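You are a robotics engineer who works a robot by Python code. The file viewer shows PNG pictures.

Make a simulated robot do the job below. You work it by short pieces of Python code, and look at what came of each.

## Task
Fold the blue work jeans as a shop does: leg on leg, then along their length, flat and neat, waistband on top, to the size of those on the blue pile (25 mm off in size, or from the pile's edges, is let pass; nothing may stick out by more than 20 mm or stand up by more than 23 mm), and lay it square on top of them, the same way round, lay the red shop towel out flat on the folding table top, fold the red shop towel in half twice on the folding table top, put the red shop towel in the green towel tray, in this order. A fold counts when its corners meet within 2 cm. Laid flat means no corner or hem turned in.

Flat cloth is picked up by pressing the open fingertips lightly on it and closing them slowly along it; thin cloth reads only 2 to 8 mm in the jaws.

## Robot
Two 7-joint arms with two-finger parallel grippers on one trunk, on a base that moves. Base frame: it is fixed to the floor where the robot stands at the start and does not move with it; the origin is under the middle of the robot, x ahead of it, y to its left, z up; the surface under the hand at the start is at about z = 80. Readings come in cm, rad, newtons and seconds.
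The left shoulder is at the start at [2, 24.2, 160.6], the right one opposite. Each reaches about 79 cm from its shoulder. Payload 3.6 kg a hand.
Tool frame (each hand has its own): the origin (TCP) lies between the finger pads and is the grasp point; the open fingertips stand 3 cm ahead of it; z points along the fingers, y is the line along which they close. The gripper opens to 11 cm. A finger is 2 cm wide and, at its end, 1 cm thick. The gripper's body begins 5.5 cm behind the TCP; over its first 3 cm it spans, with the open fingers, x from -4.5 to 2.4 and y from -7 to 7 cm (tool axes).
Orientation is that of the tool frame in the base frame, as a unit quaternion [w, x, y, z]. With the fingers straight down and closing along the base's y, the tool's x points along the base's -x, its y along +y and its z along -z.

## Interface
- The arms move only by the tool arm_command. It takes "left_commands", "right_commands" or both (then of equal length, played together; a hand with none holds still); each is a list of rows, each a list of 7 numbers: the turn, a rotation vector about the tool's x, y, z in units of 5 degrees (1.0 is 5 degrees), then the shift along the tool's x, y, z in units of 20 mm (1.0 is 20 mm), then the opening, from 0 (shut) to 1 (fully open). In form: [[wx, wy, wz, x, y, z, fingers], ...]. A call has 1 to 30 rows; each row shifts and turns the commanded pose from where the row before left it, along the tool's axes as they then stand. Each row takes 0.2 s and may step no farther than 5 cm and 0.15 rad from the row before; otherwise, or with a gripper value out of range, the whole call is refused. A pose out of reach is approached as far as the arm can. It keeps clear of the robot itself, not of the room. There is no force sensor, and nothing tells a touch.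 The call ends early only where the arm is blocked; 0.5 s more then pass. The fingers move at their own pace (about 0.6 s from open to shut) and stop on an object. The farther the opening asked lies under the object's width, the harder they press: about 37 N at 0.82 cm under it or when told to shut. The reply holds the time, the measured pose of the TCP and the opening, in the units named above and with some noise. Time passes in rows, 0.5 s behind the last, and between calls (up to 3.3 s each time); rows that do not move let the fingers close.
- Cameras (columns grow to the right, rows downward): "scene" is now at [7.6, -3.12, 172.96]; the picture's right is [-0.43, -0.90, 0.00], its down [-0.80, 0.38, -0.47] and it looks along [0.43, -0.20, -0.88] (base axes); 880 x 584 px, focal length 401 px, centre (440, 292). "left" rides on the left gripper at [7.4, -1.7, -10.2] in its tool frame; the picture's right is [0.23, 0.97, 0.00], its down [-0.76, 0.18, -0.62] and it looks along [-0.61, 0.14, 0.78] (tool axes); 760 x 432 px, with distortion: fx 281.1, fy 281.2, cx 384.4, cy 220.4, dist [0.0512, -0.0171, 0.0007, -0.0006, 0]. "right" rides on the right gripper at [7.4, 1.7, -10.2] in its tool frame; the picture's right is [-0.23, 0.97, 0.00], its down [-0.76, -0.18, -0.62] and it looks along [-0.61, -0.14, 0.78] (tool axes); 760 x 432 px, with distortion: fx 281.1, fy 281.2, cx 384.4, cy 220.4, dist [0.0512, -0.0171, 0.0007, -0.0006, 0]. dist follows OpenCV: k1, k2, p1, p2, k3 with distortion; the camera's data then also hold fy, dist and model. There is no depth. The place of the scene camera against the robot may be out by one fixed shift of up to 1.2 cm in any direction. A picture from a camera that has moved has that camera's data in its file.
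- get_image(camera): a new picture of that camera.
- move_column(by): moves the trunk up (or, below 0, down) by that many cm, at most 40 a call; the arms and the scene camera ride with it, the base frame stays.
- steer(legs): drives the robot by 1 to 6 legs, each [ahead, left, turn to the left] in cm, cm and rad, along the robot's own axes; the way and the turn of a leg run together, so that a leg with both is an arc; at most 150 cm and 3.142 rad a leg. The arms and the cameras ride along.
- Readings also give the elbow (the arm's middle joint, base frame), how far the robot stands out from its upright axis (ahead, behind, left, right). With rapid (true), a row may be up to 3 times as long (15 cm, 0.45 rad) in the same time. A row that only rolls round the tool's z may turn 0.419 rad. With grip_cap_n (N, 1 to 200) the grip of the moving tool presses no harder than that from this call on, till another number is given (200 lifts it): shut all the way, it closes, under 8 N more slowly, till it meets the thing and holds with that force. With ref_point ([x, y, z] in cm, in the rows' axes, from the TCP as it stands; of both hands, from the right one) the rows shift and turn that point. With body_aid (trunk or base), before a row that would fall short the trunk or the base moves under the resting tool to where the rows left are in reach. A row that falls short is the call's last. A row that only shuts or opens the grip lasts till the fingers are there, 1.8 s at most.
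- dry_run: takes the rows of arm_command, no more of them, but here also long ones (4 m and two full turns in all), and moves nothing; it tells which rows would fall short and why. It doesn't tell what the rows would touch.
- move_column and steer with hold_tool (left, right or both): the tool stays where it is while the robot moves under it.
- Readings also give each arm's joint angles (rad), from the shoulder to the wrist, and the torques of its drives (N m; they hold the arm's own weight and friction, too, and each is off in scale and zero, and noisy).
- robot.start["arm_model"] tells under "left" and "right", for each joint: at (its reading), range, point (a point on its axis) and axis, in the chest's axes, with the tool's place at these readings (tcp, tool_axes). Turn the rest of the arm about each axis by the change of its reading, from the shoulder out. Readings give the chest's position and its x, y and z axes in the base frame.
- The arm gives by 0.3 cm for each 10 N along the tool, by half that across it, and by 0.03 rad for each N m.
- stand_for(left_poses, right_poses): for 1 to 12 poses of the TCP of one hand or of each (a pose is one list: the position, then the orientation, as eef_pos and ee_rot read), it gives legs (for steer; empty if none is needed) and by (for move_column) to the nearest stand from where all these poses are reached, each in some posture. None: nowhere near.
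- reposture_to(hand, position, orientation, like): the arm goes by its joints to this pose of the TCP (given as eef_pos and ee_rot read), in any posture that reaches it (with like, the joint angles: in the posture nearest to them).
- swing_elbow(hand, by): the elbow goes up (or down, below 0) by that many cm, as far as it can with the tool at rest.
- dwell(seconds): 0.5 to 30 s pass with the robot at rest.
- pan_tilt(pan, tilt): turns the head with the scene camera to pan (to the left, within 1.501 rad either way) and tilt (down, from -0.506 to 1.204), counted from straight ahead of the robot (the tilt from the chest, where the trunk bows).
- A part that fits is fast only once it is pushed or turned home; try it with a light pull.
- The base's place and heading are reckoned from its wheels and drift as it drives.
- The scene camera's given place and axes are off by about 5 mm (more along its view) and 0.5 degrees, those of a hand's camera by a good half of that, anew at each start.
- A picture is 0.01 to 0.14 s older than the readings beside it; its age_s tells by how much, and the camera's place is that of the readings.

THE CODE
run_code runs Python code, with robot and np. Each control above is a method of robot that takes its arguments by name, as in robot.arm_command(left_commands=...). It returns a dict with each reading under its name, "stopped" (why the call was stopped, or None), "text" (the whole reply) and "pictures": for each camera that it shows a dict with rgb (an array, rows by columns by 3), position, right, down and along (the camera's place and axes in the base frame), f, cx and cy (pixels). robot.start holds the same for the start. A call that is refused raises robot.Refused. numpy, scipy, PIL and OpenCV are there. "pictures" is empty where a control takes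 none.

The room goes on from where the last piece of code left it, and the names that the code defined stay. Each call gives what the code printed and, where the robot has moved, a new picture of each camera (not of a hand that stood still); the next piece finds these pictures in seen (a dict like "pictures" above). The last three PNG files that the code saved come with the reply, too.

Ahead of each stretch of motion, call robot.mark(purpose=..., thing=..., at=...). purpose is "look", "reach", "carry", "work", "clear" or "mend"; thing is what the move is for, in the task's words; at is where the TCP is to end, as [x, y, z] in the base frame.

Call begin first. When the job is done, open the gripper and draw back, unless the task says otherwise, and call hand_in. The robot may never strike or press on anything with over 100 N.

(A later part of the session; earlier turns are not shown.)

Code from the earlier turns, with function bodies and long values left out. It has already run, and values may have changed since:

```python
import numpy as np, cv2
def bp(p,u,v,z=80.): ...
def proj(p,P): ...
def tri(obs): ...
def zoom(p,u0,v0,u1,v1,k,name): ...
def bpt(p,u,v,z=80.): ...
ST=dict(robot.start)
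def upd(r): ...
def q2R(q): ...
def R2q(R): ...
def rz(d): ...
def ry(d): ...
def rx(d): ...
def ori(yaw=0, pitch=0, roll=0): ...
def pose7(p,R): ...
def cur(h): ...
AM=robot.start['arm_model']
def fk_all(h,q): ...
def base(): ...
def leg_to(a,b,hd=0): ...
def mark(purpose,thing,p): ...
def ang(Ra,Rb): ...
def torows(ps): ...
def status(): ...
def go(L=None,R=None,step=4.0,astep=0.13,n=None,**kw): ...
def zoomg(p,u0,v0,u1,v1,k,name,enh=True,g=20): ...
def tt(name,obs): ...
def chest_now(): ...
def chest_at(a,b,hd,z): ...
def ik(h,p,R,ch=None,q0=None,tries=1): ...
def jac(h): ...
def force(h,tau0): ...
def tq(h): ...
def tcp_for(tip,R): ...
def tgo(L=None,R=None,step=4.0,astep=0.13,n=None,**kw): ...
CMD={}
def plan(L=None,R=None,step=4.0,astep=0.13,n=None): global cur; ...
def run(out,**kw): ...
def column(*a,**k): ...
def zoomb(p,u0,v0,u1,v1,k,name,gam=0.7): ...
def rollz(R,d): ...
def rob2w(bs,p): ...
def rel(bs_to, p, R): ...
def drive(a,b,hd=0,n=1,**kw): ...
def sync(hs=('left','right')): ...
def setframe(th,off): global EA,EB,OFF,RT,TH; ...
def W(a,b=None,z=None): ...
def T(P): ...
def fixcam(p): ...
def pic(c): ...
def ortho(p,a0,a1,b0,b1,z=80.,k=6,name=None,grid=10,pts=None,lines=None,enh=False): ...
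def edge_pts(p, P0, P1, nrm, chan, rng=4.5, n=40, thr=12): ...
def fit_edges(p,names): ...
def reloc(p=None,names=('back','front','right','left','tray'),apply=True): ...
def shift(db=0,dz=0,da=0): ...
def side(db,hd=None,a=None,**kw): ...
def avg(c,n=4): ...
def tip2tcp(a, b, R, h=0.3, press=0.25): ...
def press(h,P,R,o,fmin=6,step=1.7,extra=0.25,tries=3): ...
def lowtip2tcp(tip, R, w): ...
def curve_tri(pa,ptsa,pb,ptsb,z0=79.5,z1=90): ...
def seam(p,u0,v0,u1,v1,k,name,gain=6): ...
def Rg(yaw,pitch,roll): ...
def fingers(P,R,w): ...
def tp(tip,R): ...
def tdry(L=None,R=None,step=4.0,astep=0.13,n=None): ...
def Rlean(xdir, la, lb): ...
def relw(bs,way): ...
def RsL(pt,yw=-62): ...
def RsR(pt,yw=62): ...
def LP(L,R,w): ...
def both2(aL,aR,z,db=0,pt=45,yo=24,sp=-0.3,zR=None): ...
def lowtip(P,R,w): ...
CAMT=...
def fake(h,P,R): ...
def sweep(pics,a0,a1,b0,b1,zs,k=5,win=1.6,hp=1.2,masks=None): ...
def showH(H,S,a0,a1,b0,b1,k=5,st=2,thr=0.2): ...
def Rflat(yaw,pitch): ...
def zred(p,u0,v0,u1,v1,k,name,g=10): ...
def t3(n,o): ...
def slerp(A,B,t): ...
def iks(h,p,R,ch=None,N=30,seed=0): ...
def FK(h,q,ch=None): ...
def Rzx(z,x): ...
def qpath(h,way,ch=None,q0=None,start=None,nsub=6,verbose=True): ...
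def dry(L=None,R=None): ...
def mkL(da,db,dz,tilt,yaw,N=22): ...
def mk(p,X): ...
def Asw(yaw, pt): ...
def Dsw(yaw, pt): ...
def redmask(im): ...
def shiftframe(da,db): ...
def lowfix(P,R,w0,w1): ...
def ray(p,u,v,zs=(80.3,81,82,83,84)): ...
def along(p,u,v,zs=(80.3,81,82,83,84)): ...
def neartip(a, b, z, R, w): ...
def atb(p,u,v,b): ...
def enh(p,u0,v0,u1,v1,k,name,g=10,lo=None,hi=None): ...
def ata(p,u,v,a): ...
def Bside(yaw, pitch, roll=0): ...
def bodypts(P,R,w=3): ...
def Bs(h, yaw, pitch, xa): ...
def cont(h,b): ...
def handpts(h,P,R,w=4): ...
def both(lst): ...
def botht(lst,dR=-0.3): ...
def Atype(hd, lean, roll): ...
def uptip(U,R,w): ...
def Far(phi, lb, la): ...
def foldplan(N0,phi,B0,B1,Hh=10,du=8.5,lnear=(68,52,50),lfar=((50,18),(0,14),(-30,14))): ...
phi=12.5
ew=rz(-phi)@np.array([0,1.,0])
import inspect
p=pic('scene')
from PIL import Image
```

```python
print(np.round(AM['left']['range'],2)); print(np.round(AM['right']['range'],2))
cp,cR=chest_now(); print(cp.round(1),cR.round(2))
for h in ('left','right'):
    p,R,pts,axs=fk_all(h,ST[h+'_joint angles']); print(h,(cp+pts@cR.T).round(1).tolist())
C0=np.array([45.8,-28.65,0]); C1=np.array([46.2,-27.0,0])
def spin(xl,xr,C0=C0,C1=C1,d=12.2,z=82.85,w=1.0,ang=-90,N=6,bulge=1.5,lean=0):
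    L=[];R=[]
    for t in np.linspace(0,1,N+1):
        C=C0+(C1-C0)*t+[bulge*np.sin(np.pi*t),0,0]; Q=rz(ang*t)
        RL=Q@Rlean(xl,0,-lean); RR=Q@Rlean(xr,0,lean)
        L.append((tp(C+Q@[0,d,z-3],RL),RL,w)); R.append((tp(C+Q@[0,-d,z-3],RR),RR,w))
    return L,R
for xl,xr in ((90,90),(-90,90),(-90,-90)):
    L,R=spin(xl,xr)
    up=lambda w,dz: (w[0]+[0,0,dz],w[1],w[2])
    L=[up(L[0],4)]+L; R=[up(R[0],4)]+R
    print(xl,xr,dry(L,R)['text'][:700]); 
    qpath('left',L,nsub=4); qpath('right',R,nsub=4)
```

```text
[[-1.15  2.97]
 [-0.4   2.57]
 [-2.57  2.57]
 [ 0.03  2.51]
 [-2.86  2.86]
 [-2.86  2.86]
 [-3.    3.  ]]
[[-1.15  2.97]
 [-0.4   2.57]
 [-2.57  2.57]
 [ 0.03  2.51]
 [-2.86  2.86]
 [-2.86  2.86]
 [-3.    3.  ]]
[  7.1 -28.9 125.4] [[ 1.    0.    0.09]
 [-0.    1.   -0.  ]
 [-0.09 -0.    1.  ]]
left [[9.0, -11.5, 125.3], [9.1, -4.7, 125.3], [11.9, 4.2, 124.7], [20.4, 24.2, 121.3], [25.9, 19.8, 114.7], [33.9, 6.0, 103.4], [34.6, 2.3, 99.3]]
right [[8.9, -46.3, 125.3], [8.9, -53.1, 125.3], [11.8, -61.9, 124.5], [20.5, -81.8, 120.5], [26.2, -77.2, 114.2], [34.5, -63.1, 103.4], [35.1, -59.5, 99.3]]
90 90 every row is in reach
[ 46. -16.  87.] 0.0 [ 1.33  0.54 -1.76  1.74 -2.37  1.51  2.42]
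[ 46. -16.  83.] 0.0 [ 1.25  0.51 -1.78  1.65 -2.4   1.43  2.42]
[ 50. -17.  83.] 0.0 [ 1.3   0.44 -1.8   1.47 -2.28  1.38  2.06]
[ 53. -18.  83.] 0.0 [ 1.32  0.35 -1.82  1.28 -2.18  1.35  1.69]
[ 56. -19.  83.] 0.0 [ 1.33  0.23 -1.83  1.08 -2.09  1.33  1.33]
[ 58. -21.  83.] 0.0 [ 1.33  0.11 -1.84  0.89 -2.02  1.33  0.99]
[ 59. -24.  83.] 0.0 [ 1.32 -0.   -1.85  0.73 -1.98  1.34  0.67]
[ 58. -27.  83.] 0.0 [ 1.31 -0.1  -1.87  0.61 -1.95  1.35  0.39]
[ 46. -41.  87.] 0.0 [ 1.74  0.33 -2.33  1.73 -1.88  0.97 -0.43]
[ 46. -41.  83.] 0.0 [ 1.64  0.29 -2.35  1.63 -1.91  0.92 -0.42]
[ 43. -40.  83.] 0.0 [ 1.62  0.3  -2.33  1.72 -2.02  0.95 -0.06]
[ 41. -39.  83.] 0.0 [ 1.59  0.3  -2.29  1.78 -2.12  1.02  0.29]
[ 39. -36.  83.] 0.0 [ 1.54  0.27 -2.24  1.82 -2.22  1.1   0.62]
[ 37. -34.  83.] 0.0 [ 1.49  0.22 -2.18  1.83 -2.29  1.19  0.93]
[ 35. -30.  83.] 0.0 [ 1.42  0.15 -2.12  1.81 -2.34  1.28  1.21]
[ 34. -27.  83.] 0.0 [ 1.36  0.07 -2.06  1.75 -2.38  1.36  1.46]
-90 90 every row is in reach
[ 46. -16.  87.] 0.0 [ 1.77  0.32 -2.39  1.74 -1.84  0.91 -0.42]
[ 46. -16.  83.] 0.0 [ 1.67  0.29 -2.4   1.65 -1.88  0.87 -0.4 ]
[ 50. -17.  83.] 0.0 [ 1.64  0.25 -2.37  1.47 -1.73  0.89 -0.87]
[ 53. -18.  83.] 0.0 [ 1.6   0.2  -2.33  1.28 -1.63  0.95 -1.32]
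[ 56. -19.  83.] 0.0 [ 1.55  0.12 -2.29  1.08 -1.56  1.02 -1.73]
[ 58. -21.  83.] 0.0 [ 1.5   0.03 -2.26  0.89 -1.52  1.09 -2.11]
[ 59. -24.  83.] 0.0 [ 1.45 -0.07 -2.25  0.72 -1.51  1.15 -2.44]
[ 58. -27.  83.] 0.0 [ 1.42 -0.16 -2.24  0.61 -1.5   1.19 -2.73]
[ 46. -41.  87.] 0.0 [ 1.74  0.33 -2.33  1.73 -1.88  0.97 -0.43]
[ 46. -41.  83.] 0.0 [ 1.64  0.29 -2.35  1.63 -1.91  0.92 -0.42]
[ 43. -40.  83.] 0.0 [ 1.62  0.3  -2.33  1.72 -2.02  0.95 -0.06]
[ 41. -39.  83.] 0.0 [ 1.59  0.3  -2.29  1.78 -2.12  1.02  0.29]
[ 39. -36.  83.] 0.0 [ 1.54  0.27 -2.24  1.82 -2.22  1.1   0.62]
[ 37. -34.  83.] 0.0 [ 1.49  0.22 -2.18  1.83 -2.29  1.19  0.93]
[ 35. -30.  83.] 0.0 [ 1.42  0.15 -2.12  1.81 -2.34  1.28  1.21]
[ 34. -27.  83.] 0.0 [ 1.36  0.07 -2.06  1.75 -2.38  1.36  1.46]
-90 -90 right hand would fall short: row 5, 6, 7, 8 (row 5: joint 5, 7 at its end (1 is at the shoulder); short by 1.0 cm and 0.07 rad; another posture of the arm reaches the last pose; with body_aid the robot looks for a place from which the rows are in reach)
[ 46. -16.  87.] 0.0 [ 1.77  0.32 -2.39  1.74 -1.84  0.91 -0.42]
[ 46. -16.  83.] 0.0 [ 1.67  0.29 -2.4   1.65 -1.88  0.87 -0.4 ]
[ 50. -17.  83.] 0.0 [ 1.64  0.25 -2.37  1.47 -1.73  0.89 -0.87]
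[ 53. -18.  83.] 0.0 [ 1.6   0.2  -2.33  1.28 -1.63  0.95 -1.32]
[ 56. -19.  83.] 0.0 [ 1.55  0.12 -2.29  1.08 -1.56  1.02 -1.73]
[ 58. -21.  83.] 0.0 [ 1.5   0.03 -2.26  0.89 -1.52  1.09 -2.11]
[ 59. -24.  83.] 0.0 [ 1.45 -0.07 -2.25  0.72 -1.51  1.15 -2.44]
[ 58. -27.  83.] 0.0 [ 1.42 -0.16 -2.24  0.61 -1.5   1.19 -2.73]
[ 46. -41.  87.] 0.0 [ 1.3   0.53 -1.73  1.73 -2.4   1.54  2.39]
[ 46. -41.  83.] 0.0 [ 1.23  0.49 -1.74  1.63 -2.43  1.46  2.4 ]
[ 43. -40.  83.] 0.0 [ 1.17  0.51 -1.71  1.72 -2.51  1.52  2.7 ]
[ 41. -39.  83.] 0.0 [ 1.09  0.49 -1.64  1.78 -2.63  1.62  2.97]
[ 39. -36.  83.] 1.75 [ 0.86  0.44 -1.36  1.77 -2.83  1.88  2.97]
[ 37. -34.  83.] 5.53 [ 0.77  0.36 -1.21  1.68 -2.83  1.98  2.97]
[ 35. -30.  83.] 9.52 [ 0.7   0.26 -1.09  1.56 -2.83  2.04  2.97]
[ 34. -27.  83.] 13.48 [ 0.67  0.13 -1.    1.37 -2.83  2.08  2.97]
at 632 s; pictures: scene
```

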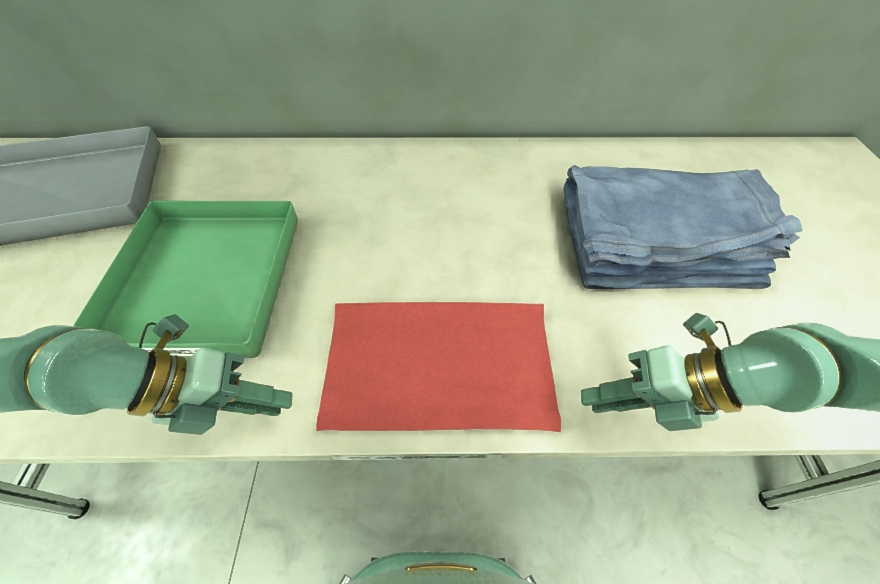

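```python
def gripset(h,corner,yaw,pt,xa,w=0.36):
    G=Bs(h,yaw,pt,xa); P=np.array(corner,float); return P,G
def chain(h,xa0,yaw0=60,pt0=5,bc=-27.0,half=10.85,aend=50.5):
    s=1 if h=='left' else -1
    b=bc+s*half; tb=b-s*2.5
    G=Bs(h,yaw0,pt0,xa0); P=np.array([28.8,b,79.3]); pre=P-5*G[:,2]
    way=[(P+[-2,s*6,9],Bs(h,yaw0,25,xa0*0.8),.36),(pre,G,.36),(P,G,.36)]
    for a,z,y,p,x in [(30.3,84,62,15,xa0*0.65),(31,90,65,25,xa0*0.15),(33,95,68,33,25),(40,92.5,73,40,62),(46,86,78,46,84),(aend,82.2,80,48,90)]:
        R=Bs(h,y,p,x); way.append((tp((a,tb,z),R),R,0))
    return way
for xl in (90,-90):
    L,R=spin(xl,90); L=[up(L[0],4)]+L+[up(L[-1],5)]; R=[up(R[0],4)]+R+[up(R[-1],5)]
    for xa0 in (-45,-65):
        print('==',xl,xa0, dry(L+chain('left',xa0),R+chain('right',xa0))['text'][:700])
L,R=spin(90,90); L=[up(L[0],4)]+L+[up(L[-1],5)]; R=[up(R[0],4)]+R+[up(R[-1],5)]
qL=qpath('left',L,nsub=3,verbose=False); qpath('left',chain('left',-60),q0=qL,start=L[-1][:2],nsub=5)
qR=qpath('right',R,nsub=3,verbose=False); qpath('right',chain('right',-60),q0=qR,start=R[-1][:2],nsub=5)
```

```text
== 90 -45 right hand would fall short: row 10, 11, 12, 13, 14, 15, 16, 17 (row 10: joint 5 at its end (1 is at the shoulder); short by 12.8 cm and 0.838 rad; another posture of the arm reaches the last pose; with body_aid the robot looks for a place from which the rows are in reach)
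== 90 -65 right hand would fall short: row 10, 11, 12, 13, 14, 15, 16, 17 (row 10: joint 5 at its end (1 is at the shoulder); short by 12.6 cm and 0.785 rad; another posture of the arm reaches the last pose; with body_aid the robot looks for a place from which the rows are in reach)
== -90 -45 right hand would fall short: row 10, 11, 12, 13, 14, 15, 16, 17 (row 10: joint 5 at its end (1 is at the shoulder); short by 12.9 cm and 0.838 rad; another posture of the arm reaches the last pose; with body_aid the robot looks for a place from which the rows are in reach)
== -90 -65 right hand would fall short: row 10, 11, 12, 13, 14, 15, 16 (row 10: joint 5 at its end (1 is at the shoulder); short by 12.6 cm and 0.803 rad; another posture of the arm reaches the last pose; with body_aid the robot looks for a place from which the rows are in reach)
[ 27. -10.  88.] 0.0 [-0.41  1.23 -0.65  2.23 -2.72 -0.13  0.92]
[ 26. -12.  80.] 0.0 [-0.15  0.9  -0.97  1.63 -2.72 -0.86  1.38]
[ 29. -16.  79.] 0.0 [-0.06  0.8  -1.01  1.61 -2.77 -0.73  1.35]
[ 29. -16.  85.] 0.0 [-0.08  0.99 -0.97  1.99 -2.83 -0.29  0.89]
[ 30. -16.  91.] 0.0 [ 0.09  1.17 -1.02  2.31 -2.83  0.13  0.32]
[ 32. -16.  97.] 0.0 [ 0.38  1.24 -1.07  2.48 -2.53  0.48  0.35]
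[ 39. -16.  94.] 0.0 [ 0.57  1.05 -1.02  2.22 -2.13  0.78  0.5 ]
[ 46. -17.  88.] 0.0 [ 0.68  0.83 -1.06  1.84 -2.02  0.94  0.52]
[ 50. -17.  84.] 0.0 [ 0.74  0.69 -1.09  1.54 -1.93  0.99  0.39]
[ 27. -44.  88.] 0.0 [-0.33  1.11 -0.71  2.26 -2.58  0.04  0.65]
[ 26. -42.  80.] 0.0 [-0.03  0.87 -1.14  1.66 -2.58 -0.77  1.19]
[ 29. -38.  79.] 0.0 [ 0.04  0.76 -1.16  1.63 -2.61 -0.66  1.16]
[ 29. -38.  85.] 0.0 [-0.04  0.9  -1.01  2.   -2.8  -0.18  0.76]
[ 30. -38.  91.] 0.0 [ 0.08  1.02 -1.    2.32 -2.83  0.3   0.18]
[ 32. -38.  97.] 0.0 [ 0.29  1.04 -0.96  2.48 -2.65  0.71  0.29]
[ 39. -38.  94.] 0.0 [ 0.46  0.86 -0.88  2.21 -2.34  0.98  0.5 ]
[ 46. -37.  88.] 0.0 [ 0.57  0.67 -0.91  1.83 -2.23  1.11  0.52]
[ 50. -37.  84.] 0.0 [ 0.66  0.55 -0.93  1.53 -2.15  1.13  0.41]
at 632 s; pictures: scene
```

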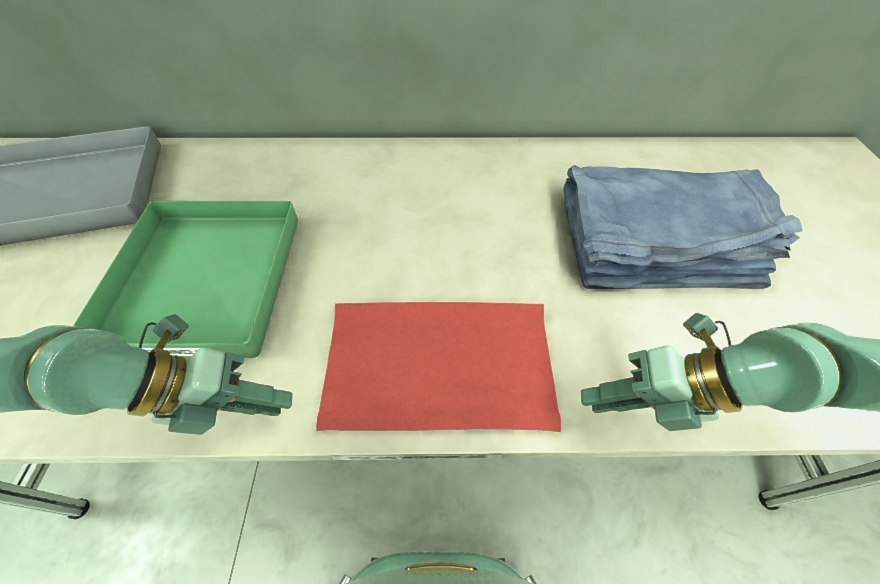

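```python
C0=np.array([45.8,-28.6,0]); C1=np.array([45.7,-27.3,0])
L,R=spin(90,90,C0,C1,d=11.8,N=5); L0=[up(L[0],4)]+L+[up(L[-1],5)]; R0_=[up(R[0],4)]+R+[up(R[-1],5)]
def chain(h,xa0,yaw0=62,pt0=5,bc=-27.3,half=10.85,aend=50.5,yp=88):
    s=1 if h=='left' else -1
    b=bc+s*half; tb=b-s*2.5
    G=Bs(h,yaw0,pt0,xa0); P=np.array([28.8,b,79.0]); pre=P-5*G[:,2]
    way=[((31 if h=='right' else 42,b+s*2,90),Bs(h,yp,50,20),.5),(P+[-2.5,s*6,6],Bs(h,yp-10,20,xa0*0.6),.36),(pre,G,.36),(P,G,.36)]
    for a,z,y,p,x in [(30.,84,72,12,xa0*0.65),(31,90,yp-5,22,xa0*0.15),(33,95,yp-3,33,25),(40,92.5,83,40,62),(46,86,81,46,84),(aend,82.2,80,48,90)]:
        R=Bs(h,y,p,x); way.append((tp((a,tb,z),R),R,0))
    return way
for yp in (88,78):
  for xa0 in (-45,-75):
    r=dry(L0+chain('left',xa0,yp=yp),R0_+chain('right',xa0,yp=yp)); print('==',yp,xa0,r['text'][:600])
print([k for k in r.keys()])
```

```text
== 88 -45 every row is in reach
== 88 -75 every row is in reach
== 78 -45 right hand would fall short: row 9 (row 9: joint 5 at its end (1 is at the shoulder); short by 5.1 cm and 0.471 rad; another posture of the arm reaches the last pose; with body_aid the robot looks for a place from which the rows are in reach)
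== 78 -75 right hand would fall short: row 9 (row 9: joint 5 at its end (1 is at the shoulder); short by 5.1 cm and 0.471 rad; another posture of the arm reaches the last pose; with body_aid the robot looks for a place from which the rows are in reach)
['stopped', 'text', 'right hand would fall short', 'pictures']
at 632 s; pictures: scene
```

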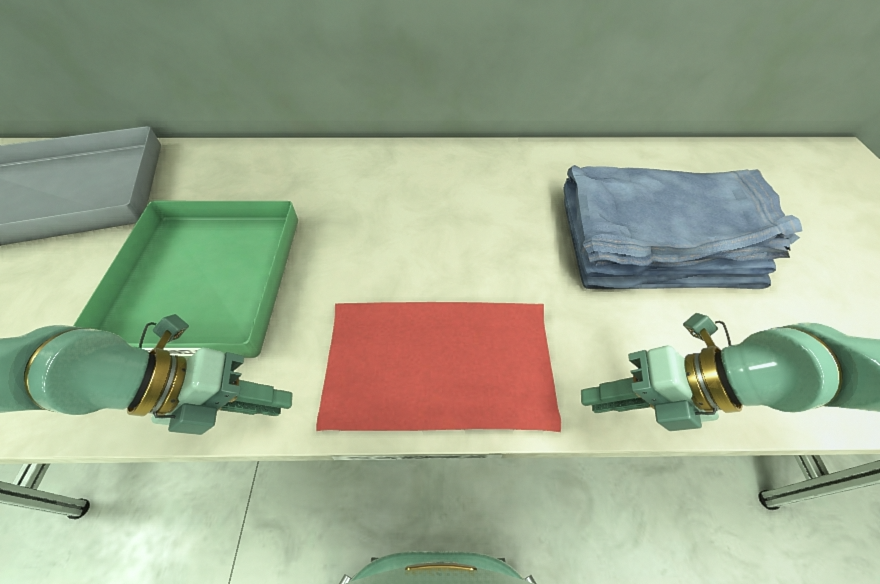

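```python
SL,SR=spin(90,90,C0,C1,d=11.8,N=20)
PL,RL_,_=SL[0]; PR,RR_,_=SR[0]
Lw=[((42.5,-13.5,89),slerp(CMD['left'][1],RL_,.65),.7),(PL+[0,0,3.2],RL_,1),(PL+[0,0,1.0],RL_,1)]
Rw=[((42.8,-43.7,89),slerp(CMD['right'][1],RR_,.65),.7),(PR+[0,0,3.2],RR_,1),(PR+[0,0,1.0],RR_,1)]
o=plan(Lw,Rw,4.0,0.13,None)
for h in o: print(h,len(o[h]),min(handpts(h,P,R,11*max(w,0.1))[:,2].min() for P,R,w in o[h][1:]).round(2))
mark('reach','red shop towel',PR)
tgo(L=Lw,R=Rw)
tL,tR=tq('left'),tq('right')
go(L=[(PL,RL_,1)],R=[(PR,RR_,1)],n=[2])
print(force('left',tL),force('right',tR)); status()
ps=avg('scene',4); pl=avg('left',3); pr=avg('right',3)
```

```text
left 17 80.85
right 17 80.85
left err [-0.18  0.05 -0.13] 0.1 w 10.96 rows 16
right err [-0.12  0.13 -0.25] 0.3 w 10.96 rows 16
left err [-0.14 -0.02  0.41] 0.3 w 10.96 rows 2
right err [-0.03  0.08  0.28] 0.3 w 10.99 rows 2
[-0.9  1.8  7.3] [-3.7 -4.8 17.5]
left [ 45.7 -16.8  83.3] z [ 0.  0. -1.] y [ 1. -0.  0.] w 10.96 q [ 1.3   0.49 -1.83  1.65 -2.35  1.4   2.45] elb [ 35.   8. 114.]
right [ 45.8 -40.3  83.1] z [ 0. -0. -1.] y [ 1. -0.  0.] w 10.99 q [ 1.58  0.34 -2.24  1.64 -2.01  1.04 -0.47] elb [ 39. -61. 121.]
base [  3.9 -28.6  -0.2] chest [  6.8 -28.8 125.4] t 636.5
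at 637 s; pictures: scene, right, left
```

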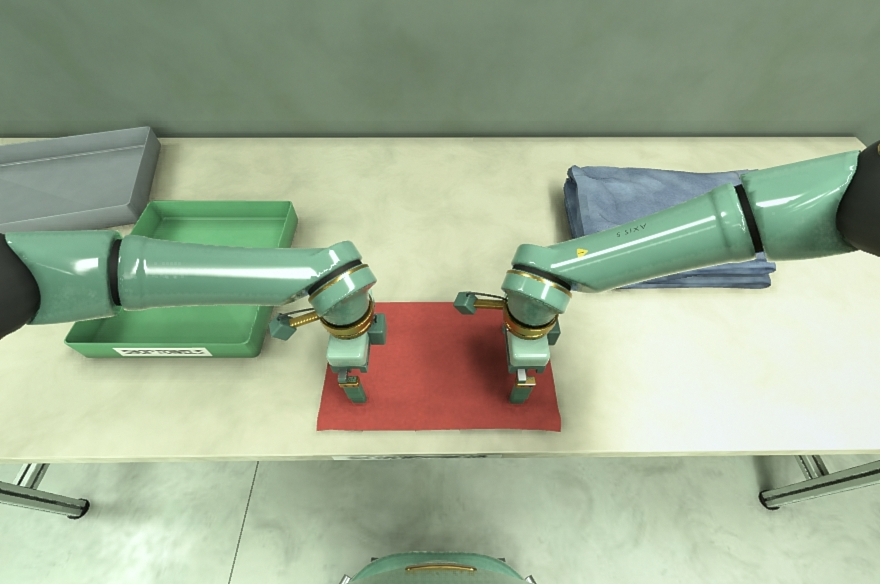

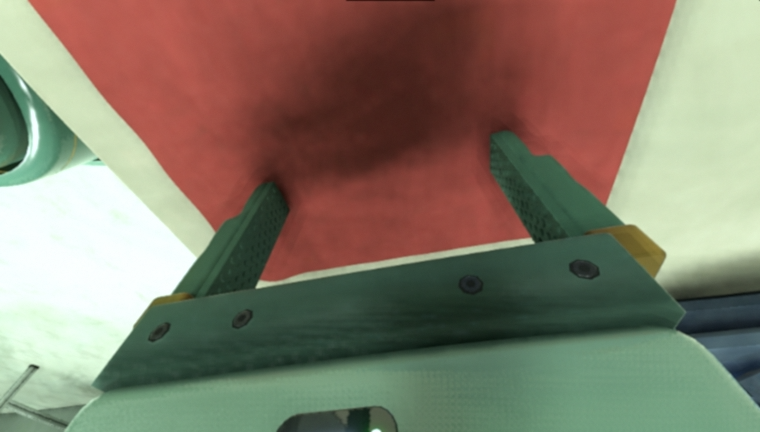

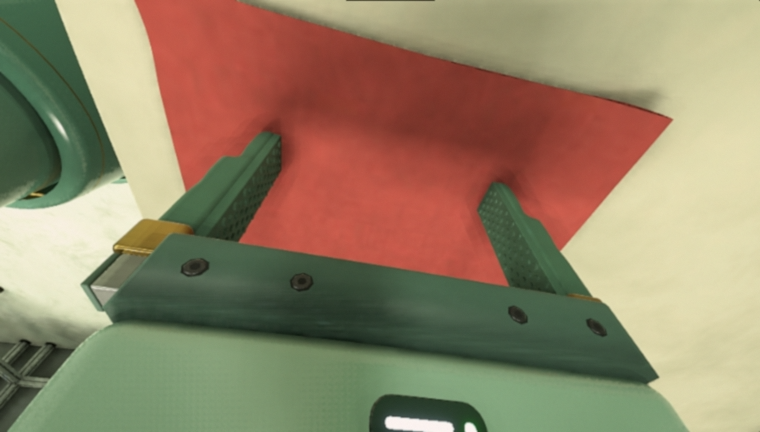

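```python
SL,SR=spin(90,90,C0,C1,d=11.8,N=20,z=82.92)
mark('work','red shop towel',SR[-1][0])
tgo(L=SL[1:8],R=SR[1:8],n=[1]*7)
print(force('left',tL),force('right',tR)); status()
```

```text
left err [-0.24 -0.06  0.3 ] 0.3 w 10.96 rows 7
right err [-0.03  0.1   0.31] 0.4 w 10.95 rows 7
[-5.9  1.8  7.5] [ 2.2 -3.8  9.3]
left [ 53.  -18.1  83.2] z [-0. -0. -1.] y [ 0.85 -0.52 -0.  ] w 10.96 q [ 1.36  0.33 -1.86  1.29 -2.13  1.32  1.7 ] elb [ 38.   3. 115.]
right [ 40.9 -38.1  83.2] z [ 0.  0. -1.] y [ 0.86 -0.52  0.  ] w 10.95 q [ 1.51  0.36 -2.16  1.79 -2.22  1.16  0.23] elb [ 38. -62. 119.]
base [  3.9 -28.6  -0.2] chest [  7.  -29.  125.3] t 638.3
at 638 s; pictures: scene, right, left
```

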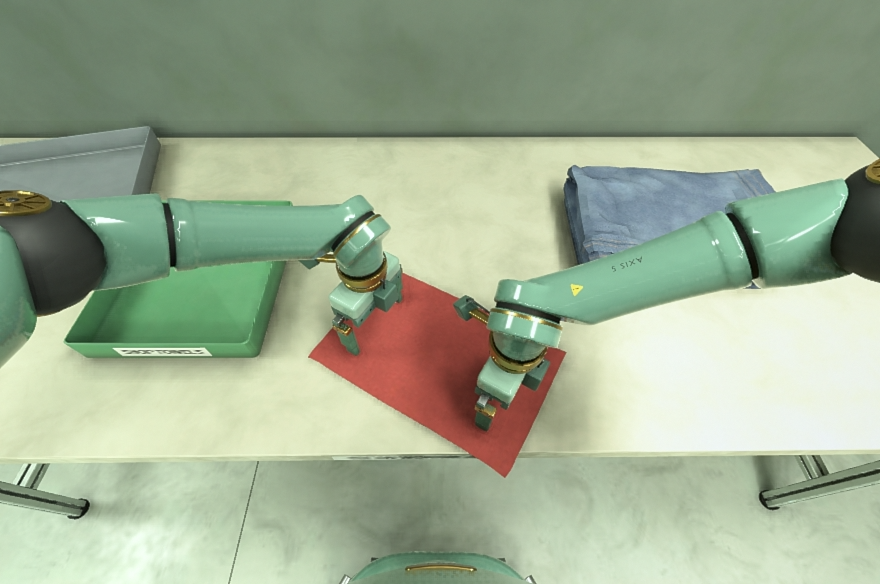

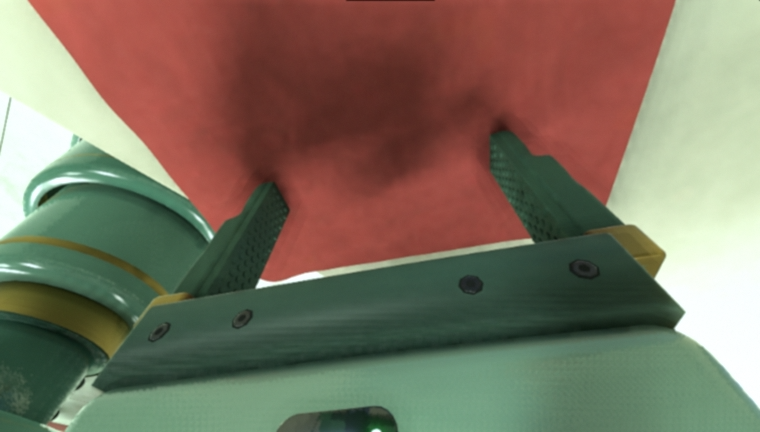

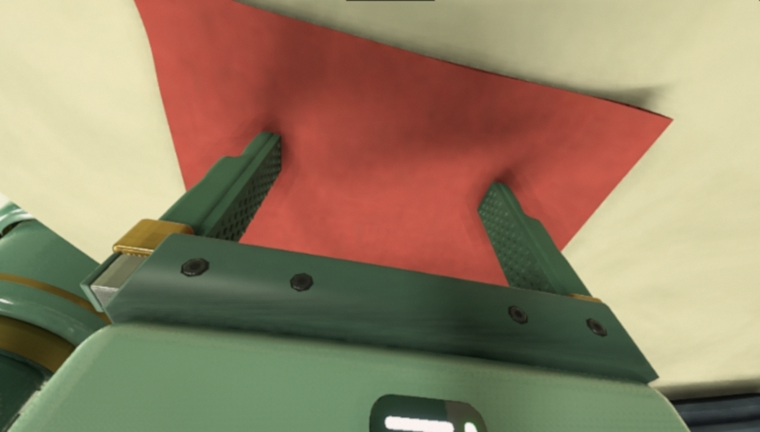

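```python
tgo(L=SL[8:],R=SR[8:],n=[1]*13)
print(force('left',tL),force('right',tR)); status()
ps=avg('scene',6); pl=avg('left',3); pr=avg('right',4)
ortho(ps,22,70,-50,-4,z=80.2,k=16,name='/tmp/c.png',grid=5,enh=True);
```

```text
left err [-0.23 -0.14  0.39] 0.3 w 10.96 rows 13
right err [ 0.01 -0.18  0.32] 0.4 w 10.95 rows 13
[-4.8  1.5 -1.2] [ 6.  -7.5 17.1]
left [ 57.3 -27.4  83.3] z [ 0.  0. -1.] y [ 0. -1. -0.] w 10.96 q [ 1.35 -0.06 -1.91  0.74 -1.93  1.33  0.5 ] elb [ 38.  -9. 115.]
right [ 33.9 -27.5  83.2] z [ 0.01 -0.   -1.  ] y [-0. -1.  0.] w 10.95 q [ 1.28  0.12 -1.96  1.78 -2.5   1.5   1.37] elb [ 37. -54. 112.]
base [  3.9 -28.6  -0.2] chest [  6.9 -28.9 125.2] t 641.3
at 642 s; pictures: scene, right, left, c.png
```

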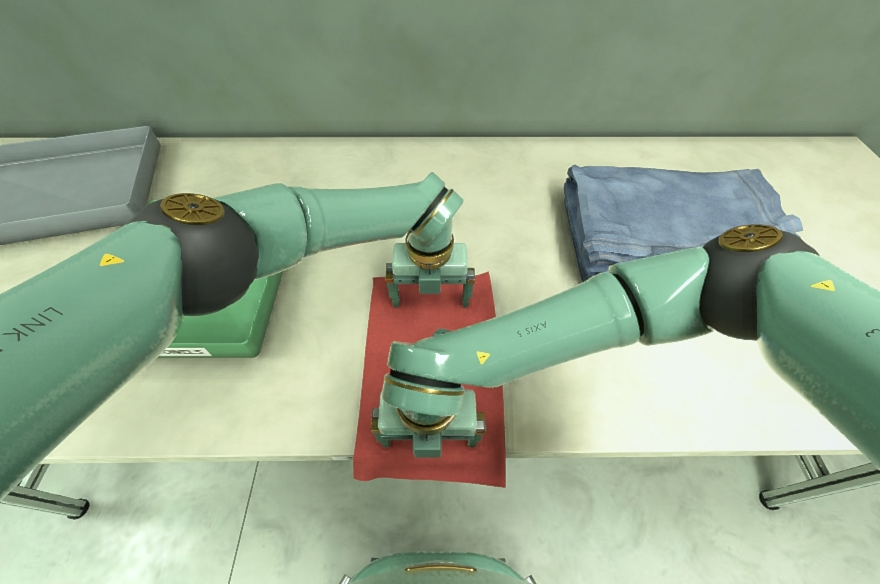

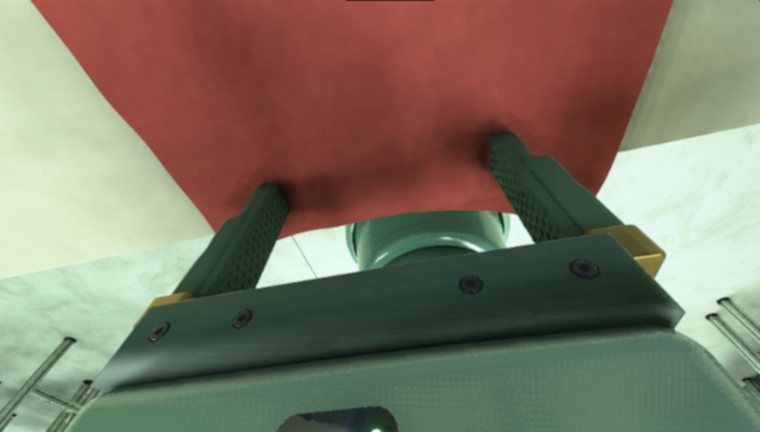

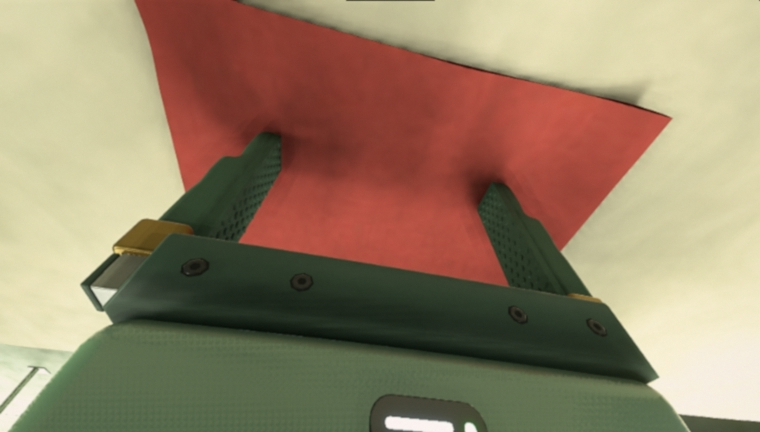

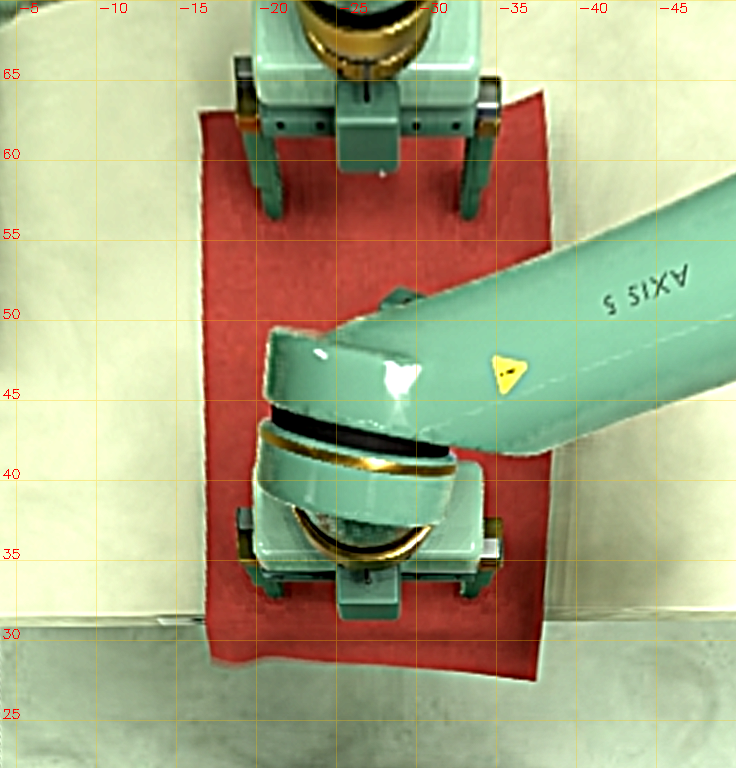

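```python
zred(ps,340,440,400,500,12,'/tmp/a.png'); zred(ps,470,440,530,500,12,'/tmp/b.png')
print('cam',T(ps['position']).round(1))
print(along(ps,354.5,478,zs=(77,78,79,80.2))); print(along(ps,506,487,zs=(79,80.2,81,82)))
def clash(h,way,w0=None,m=0.35,towel=None,step=2.0):
    o=plan(*((way,None) if h=='left' else (None,way)),step,0.1,None)[h]; out=[]
    for P,R,w in o[1:]:
        pts=densehand(h,P,R,11*w)
        k=(pts[:,0]>31.6-m)&(pts[:,2]<80+m)&(pts[:,2]>77.3-m)
        if k.any(): out.append(('table',P.round(1).tolist(),pts[k][np.argmax(pts[k][:,0])].round(1).tolist()))
        if towel:
            a0,a1,b0,b1,z0,z1=towel; k=(pts[:,0]>a0)&(pts[:,0]<a1)&(pts[:,1]>b0)&(pts[:,1]<b1)&(pts[:,2]>z0)&(pts[:,2]<z1)
            if k.any(): out.append(('towel',P.round(1).tolist(),pts[k][0].round(1).tolist()))
    return out
def densehand(h,P,R,w):
    f=[(x,s*(w/2+t),z) for x in(-1,0,1) for s in(-1,1) for z in np.arange(3,-5.6,-.5) for t in ((0,.5,1) if z>0.5 else (0,1,2))]
    b=[(x,y,z) for x in(-2.4,2.4) for y in np.arange(-7,7.1,.7) for z in np.arange(-5.5,-14,-1)]+[(-4.5,y,z) for y in np.arange(-2.5,2.6,.5) for z in np.arange(-5.5,-10,-1)]
    c=np.array(CAMT[h][0]); cam=[c+np.array([x,y,z]) for x in(-1,2,3.5) for y in(-2.5,0,2.5) for z in(-3,-1,1.3)]
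    return P+np.array(f+b+cam)@R.T
GL=Bs('left',62,5,-100); GR=Bs('right',62,5,-90)
TLp=np.array([30.2,-19.1,79.4]); TRp=np.array([30.1,-35.7,80.2])
PGL=tp(TLp,GL); PGR=tp(TRp,GR)
preL=PGL-5*GL[:,2]; preR=PGR-5*GR[:,2]; print(PGL,PGR,preL,preR)
wo=0.55
Lw=[(CMD['left'][0]+[-1,1,3.5],CMD['left'][1],1),((43,-14,91),Bs('left',88,50,20),.75),((28,-10.5,86),Bs('left',78,22,-60),wo),(preL,GL,wo)]
Rw=[(CMD['right'][0]+[0,-1,3.5],CMD['right'][1],1),((30,-39,91),Bs('right',88,50,20),.75),((25.5,-44,85.5),Bs('right',78,22,-55),wo),(preR,GR,wo)]
tw=(27,64,-38.6,-16.4,77,81.5)
print(clash('left',Lw,towel=tw)[2:],clash('right',Rw,towel=tw)[2:])
def foldway(h,xa0,tb,aend=50.5,yp=88):
    way=[]
    for a,z,y,p,x in [(30.,84,72,12,xa0*0.65),(31,90,yp-5,22,xa0*0.15),(33,95,yp-3,33,25),(40,92.5,83,40,62),(46,86,81,46,84),(aend,82.2,80,48,90)]:
        R=Bs(h,y,p,x); way.append((tp((a,tb,z),R),R,0))
    return way
print(dry(Lw+[(PGL,GL,wo)]+foldway('left',-100,-19.1),Rw+[(PGR,GR,wo)]+foldway('right',-90,-35.7))['text'][:800])
print(tdry(L=Lw,R=Rw))
```

```text
cam [ 17.1 -28.9 138.5]
[([29.2, -16.7, 77.0], [354.0, 478.0]), ([29.0, -16.9, 78.0], [354.0, 478.0]), ([28.8, -17.1, 79.0], [354.0, 478.0]), ([28.6, -17.4, 80.2], [355.0, 478.0])]
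[([27.6, -37.9, 79.0], [506.0, 487.0]), ([27.4, -37.7, 80.2], [506.0, 487.0]), ([27.3, -37.6, 81.0], [506.0, 487.0]), ([27.1, -37.4, 82.0], [506.0, 487.0])]
[ 28.79694475 -16.46123687  79.66146723] [ 28.69694475 -38.33876313  80.46146723] [ 26.45851935 -12.06329831  80.09724594] [ 26.35851935 -42.73670169  80.89724594]
[('table', [26.6, -11.9, 80.8], [32.3, 1.0, 79.0]), ('table', [26.5, -12.1, 80.1], [31.9, 1.0, 79.8])] []
every row is in reach
OK
at 642 s; pictures: scene, a.png, b.png
```

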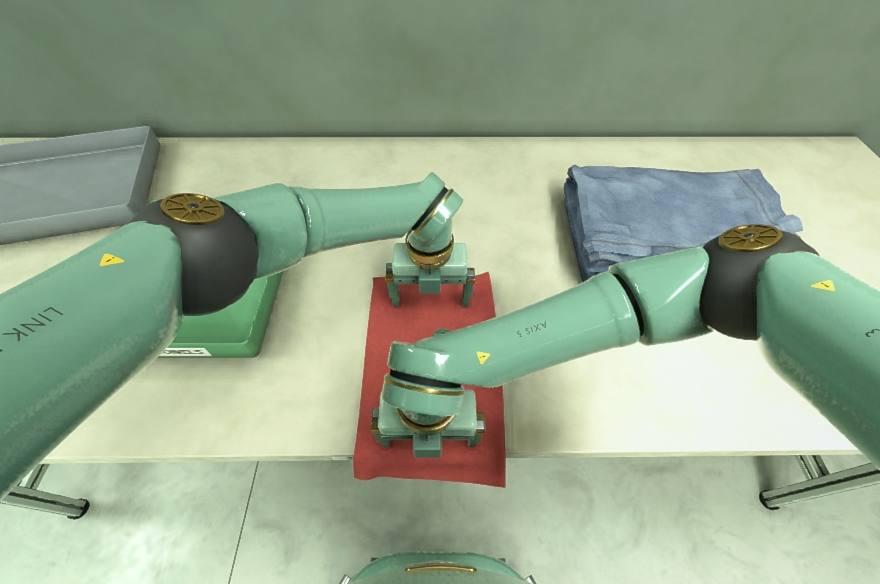

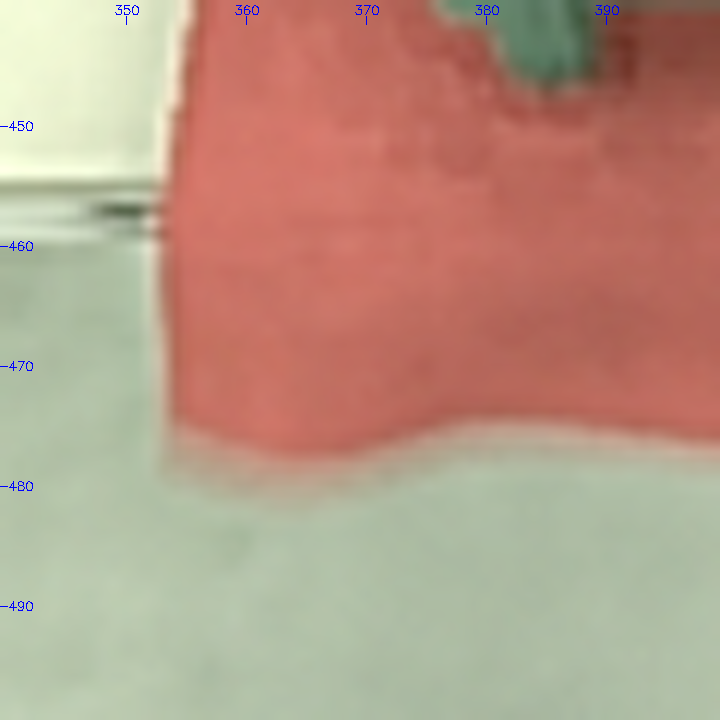

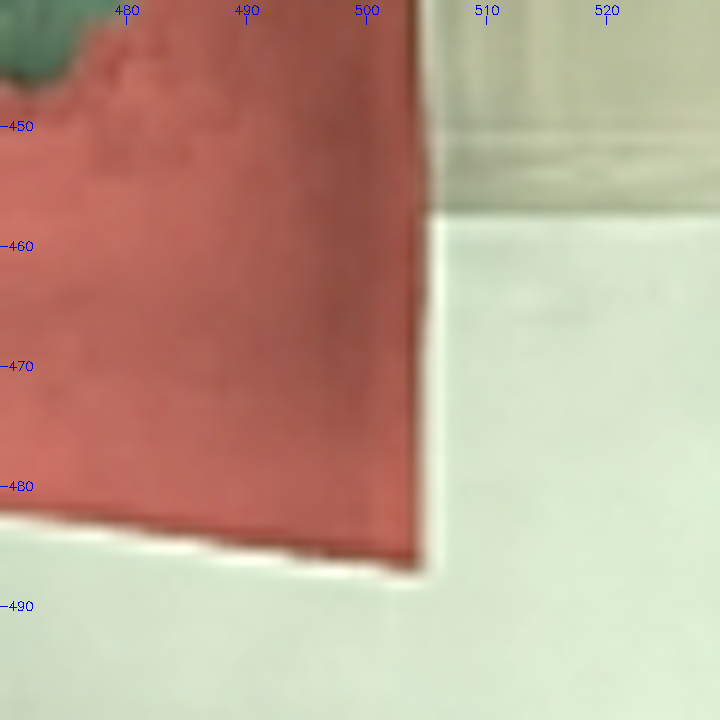

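```python
def Bq(h,yaw,pitch,xa):
    # signed version: xa>0 camera toward +a, xa<0 camera toward the robot
    s=-1 if h=='left' else 1
    z=rz(s*yaw)@np.array([np.cos(np.radians(pitch)),0,-np.sin(np.radians(pitch))]); R=Rzx(z,(0,0,1))
    return rollz(R,s*xa)
for h in ('left','right'): print(np.allclose(Bq(h,80,48,90),Bs(h,80,48,90)), Bq(h,62,5,-90)[:,0].round(2))
GL=Bq('left',62,5,-100); GR=Bq('right',62,5,-90)
PGL=tp(TLp,GL); PGR=tp(TRp,GR); preL=PGL-5*GL[:,2]; preR=PGR-5*GR[:,2]
def foldway(h,xa0,tb,aend=50.5,yp=88):
    way=[]
    for a,z,y,p,x in [(30.,84,72,12,xa0*0.65),(31,90,yp-5,22,xa0*0.15),(33,95,yp-3,33,25),(40,92.5,83,40,62),(46,86,81,46,84),(aend,82.2,80,48,90)]:
        R=Bq(h,y,p,x); way.append((tp((a,tb,z),R),R,0))
    return way
Lw=[(CMD['left'][0]+[-1,1,3.5],CMD['left'][1],1),((43,-14,91),Bq('left',88,50,20),.75),((28,-10.5,86),Bq('left',78,22,-60),wo),(preL,GL,wo)]
Rw=[(CMD['right'][0]+[0,-1,3.5],CMD['right'][1],1),((30,-39,91),Bq('right',88,50,20),.75),((25.5,-44,85.5),Bq('right',78,22,-55),wo),(preR,GR,wo)]
print(clash('left',Lw,towel=tw),'\n',clash('right',Rw,towel=tw))
print(dry(Lw+[(PGL,GL,wo)]+foldway('left',-100,-19.1),Rw+[(PGR,GR,wo)]+foldway('right',-90,-35.7))['text'][:900])
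print(tdry(L=Lw,R=Rw))
qpath('left',Lw+[(PGL,GL,wo)]+foldway('left',-100,-19.1)); qpath('right',Rw+[(PGR,GR,wo)]+foldway('right',-90,-35.7))
```

```text
True [-0.88 -0.47  0.  ]
True [-0.88  0.47  0.  ]
[] 
 []
left hand would fall short: row 4, 5, 6 (row 4: joint 7 at its end (1 is at the shoulder); short by 6.1 cm and 0.716 rad; another posture of the arm reaches the last pose; with body_aid the robot looks for a place from which the rows are in reach)
left hand would fall short: row 24, 25, 26, 27, 28, 29 (row 24: joint 7 at its end (1 is at the shoulder); short by 0.9 cm and 0.105 rad; another posture of the arm reaches the last pose; with body_aid the robot looks for a place from which the rows are in reach)
[ 56. -26.  86.] 0.0 [ 1.44  0.04 -1.91  0.97 -1.96  1.36  0.58]
[ 43 -14  91] 0.0 [ 1.32  0.98 -1.8   1.93 -1.58  0.7  -0.68]
[ 28. -10.  86.] 0.03 [-0.46  0.77 -0.16  2.01 -1.55  1.02 -2.97]
[ 26. -12.  80.] 0.0 [ 0.15  0.98 -1.37  1.64 -2.4  -0.92 -1.61]
[ 29. -16.  80.] 0.0 [ 0.2   0.88 -1.37  1.63 -2.41 -0.79 -1.66]
[ 29. -16.  85.] 0.0 [ 0.53  1.05 -1.64  1.9  -2.44 -0.55 -1.06]
[ 31. -16.  91.] 0.0 [ 1.29  1.11 -2.24  2.15 -2.46 -0.31 -0.08]
[ 33. -17.  97.] 0.0 [ 1.81  1.03 -2.54  2.33 -2.48 -0.07  0.76]
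[ 40. -17.  94.] 0.0 [ 1.86  0.82 -2.54  2.12 -2.65 -0.09  1.79]
[ 46. -17.  88.] 0.0 [ 1.75  0.61 -2.54  1.81 -2.55 -0.16  2.21]
[ 50. -17.  84.] 0.0 [ 1.65  0.48 -2.54  1.54 -2.62 -0.29  2.52]
[ 34. -28.  86.] 0.0 [ 1.34  0.16 -1.92  1.87 -2.46  1.55  1.36]
[ 30 -39  91] 0.0 [ 1.62  0.84 -2.38  2.35 -2.71  0.42  0.7 ]
[ 26. -44.  86.] 0.0 [ 0.54  1.2  -1.64  2.06 -2.83 -0.33 -0.66]
[ 26. -43.  81.] 0.0 [-0.01  0.92 -1.14  1.71 -2.62 -0.76 -1.38]
[ 29. -38.  80.] 0.0 [ 0.05  0.8  -1.15  1.68 -2.67 -0.64 -1.4 ]
[ 29. -38.  85.] 0.0 [ 0.38  0.98 -1.46  1.91 -2.63 -0.41 -0.87]
[ 31. -38.  91.] 0.0 [ 1.15  1.05 -2.07  2.16 -2.47 -0.19 -0.11]
[ 33. -38.  97.] 0.0 [ 1.54  1.04 -2.2   2.34 -2.05  0.14  0.23]
[ 40. -38.  94.] 0.0 [ 1.51  0.92 -2.06  2.12 -1.72  0.3   0.57]
[ 46. -38.  88.] 0.0 [ 1.39  0.75 -2.    1.8  -1.55  0.37  0.74]
[ 50. -38.  84.] 0.0 [ 1.28  0.64 -1.89  1.53 -1.37  0.47  0.56]
at 642 s; pictures: scene
```

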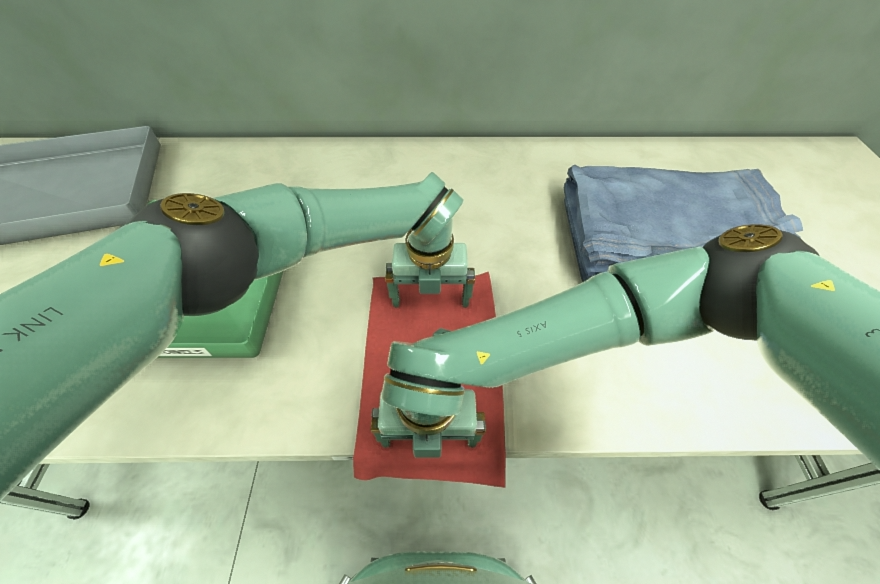

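```python
def lway(y1,p1,y2,p2,x1=20,x2=-55):
    return [(CMD['left'][0]+[-1,1,3.5],CMD['left'][1],1),((43,-14,91),Bq('left',y1,p1,x1),.75),((28.5,-11,86),Bq('left',y2,p2,x2),wo),(preL,GL,wo)]
res=[]
for y1 in (35,50,65,80):
    row=[]
    for y2 in (40,48,55,62,70):
        w=lway(y1,50,y2,24)
        a=tdry(L=w); b=dry(w+[(PGL,GL,wo)]+foldway('left',-100,-19.1))['text']
        row.append((y2,a[:2] if a=='OK' else a[a.find('joint'):][:10], 'OK' if 'every row' in b else b[28:75]))
    print(y1,row)
```

```text
35 [(40, 'joint 5 at', 'row 2, 3, 4, 5, 6, 7, 8 (row 2: joint 5 at its '), (48, 'joint 5 at', 'row 2, 3, 4, 5, 6, 7, 8 (row 2: joint 5 at its '), (55, 'joint 5 at', 'row 2, 3, 4, 5, 6, 7, 8 (row 2: joint 5 at its '), (62, 'joint 5 at', 'row 2, 3, 4, 5, 6, 7, 8 (row 2: joint 5 at its '), (70, 'joint 5 at', 'row 2, 3, 4, 5, 6, 7, 8 (row 2: joint 5 at its ')]
50 [(40, 'joint 5 at', 'row 3, 4 (row 3: joint 5 at its end (1 is at th'), (48, 'OK', 'OK'), (55, 'OK', 'OK'), (62, 'OK', 'OK'), (70, 'OK', 'OK')]
65 [(40, 'OK', 'OK'), (48, 'OK', 'OK'), (55, 'OK', 'OK'), (62, 'OK', 'OK'), (70, 'OK', 'OK')]
80 [(40, 'OK', 'OK'), (48, 'OK', 'OK'), (55, 'OK', 'OK'), (62, 'OK', 'OK'), (70, 'OK', 'OK')]
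at 642 s; pictures: scene
```

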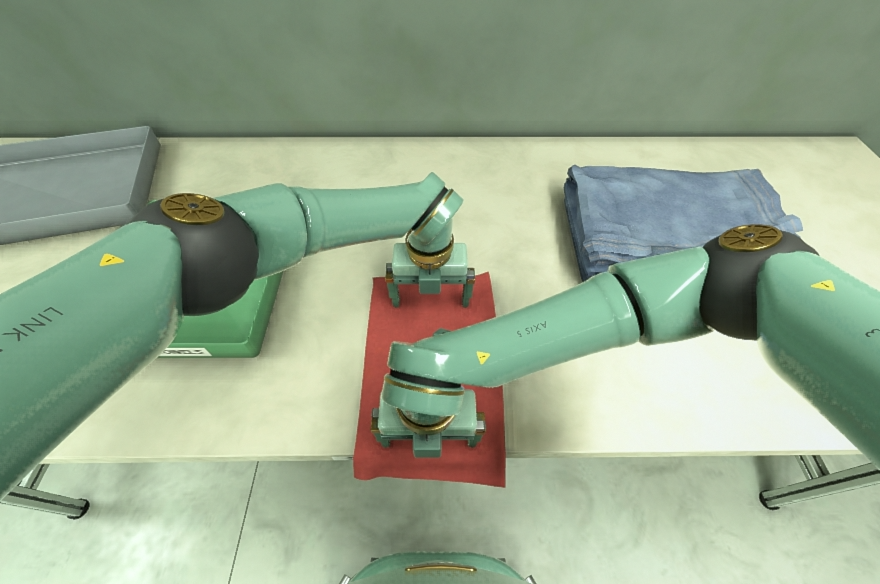

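```python
Lw=lway(70,50,61,24)
def rway(y1,p1,y2,p2): return [(CMD['right'][0]+[0,-1,3.5],CMD['right'][1],1),((30,-39,91),Bq('right',y1,p1,20),.75),((25.5,-44,85.5),Bq('right',y2,p2,-55),wo),(preR,GR,wo)]
for y1,y2 in ((88,78),(88,70),(92,70),(84,70),(84,78),(92,78)): print(y1,y2,tdry(R=rway(y1,50,y2,22))[:90])
Rw=rway(88,50,74,22)
cl=clash('left',Lw,towel=tw)+clash('right',Rw,towel=tw); print(cl); assert not cl
t=tdry(L=Lw,R=Rw); print(t); assert t=='OK'
mark('reach','red shop towel',PGR)
tgo(L=Lw,R=Rw); status()
ps=avg('scene',6); pl=avg('left',5); pr=avg('right',5)
ortho(ps,22,70,-50,-4,z=80.2,k=16,name='/tmp/c.png',grid=5,enh=True);
```

```text
88 78 OK
88 70 OK
92 70 OK
84 70 OK
84 78 OK
92 78 OK
[]
OK
left err [-0.13  0.14  0.19] 0.2 w 6.07 rows 29
right err [ 0.01 -0.16 -0.03] 0.4 w 6.09 rows 29
left [ 26.3 -11.9  80.3] z [ 0.46 -0.88 -0.09] y [ 0.12  0.16 -0.98] w 6.07 q [-0.08  0.94 -1.06  1.64 -2.68 -0.86 -1.43] elb [  7.  19. 105.]
right [ 26.4 -42.9  80.9] z [ 0.47  0.88 -0.09] y [0.03 0.08 1.  ] w 6.09 q [ 0.04  0.94 -1.23  1.7  -2.53 -0.78 -1.44] elb [  9. -76. 105.]
base [  3.9 -28.6  -0.2] chest [  7.  -28.9 125.3] t 648.3
at 648 s; pictures: scene, right, left, c.png
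```

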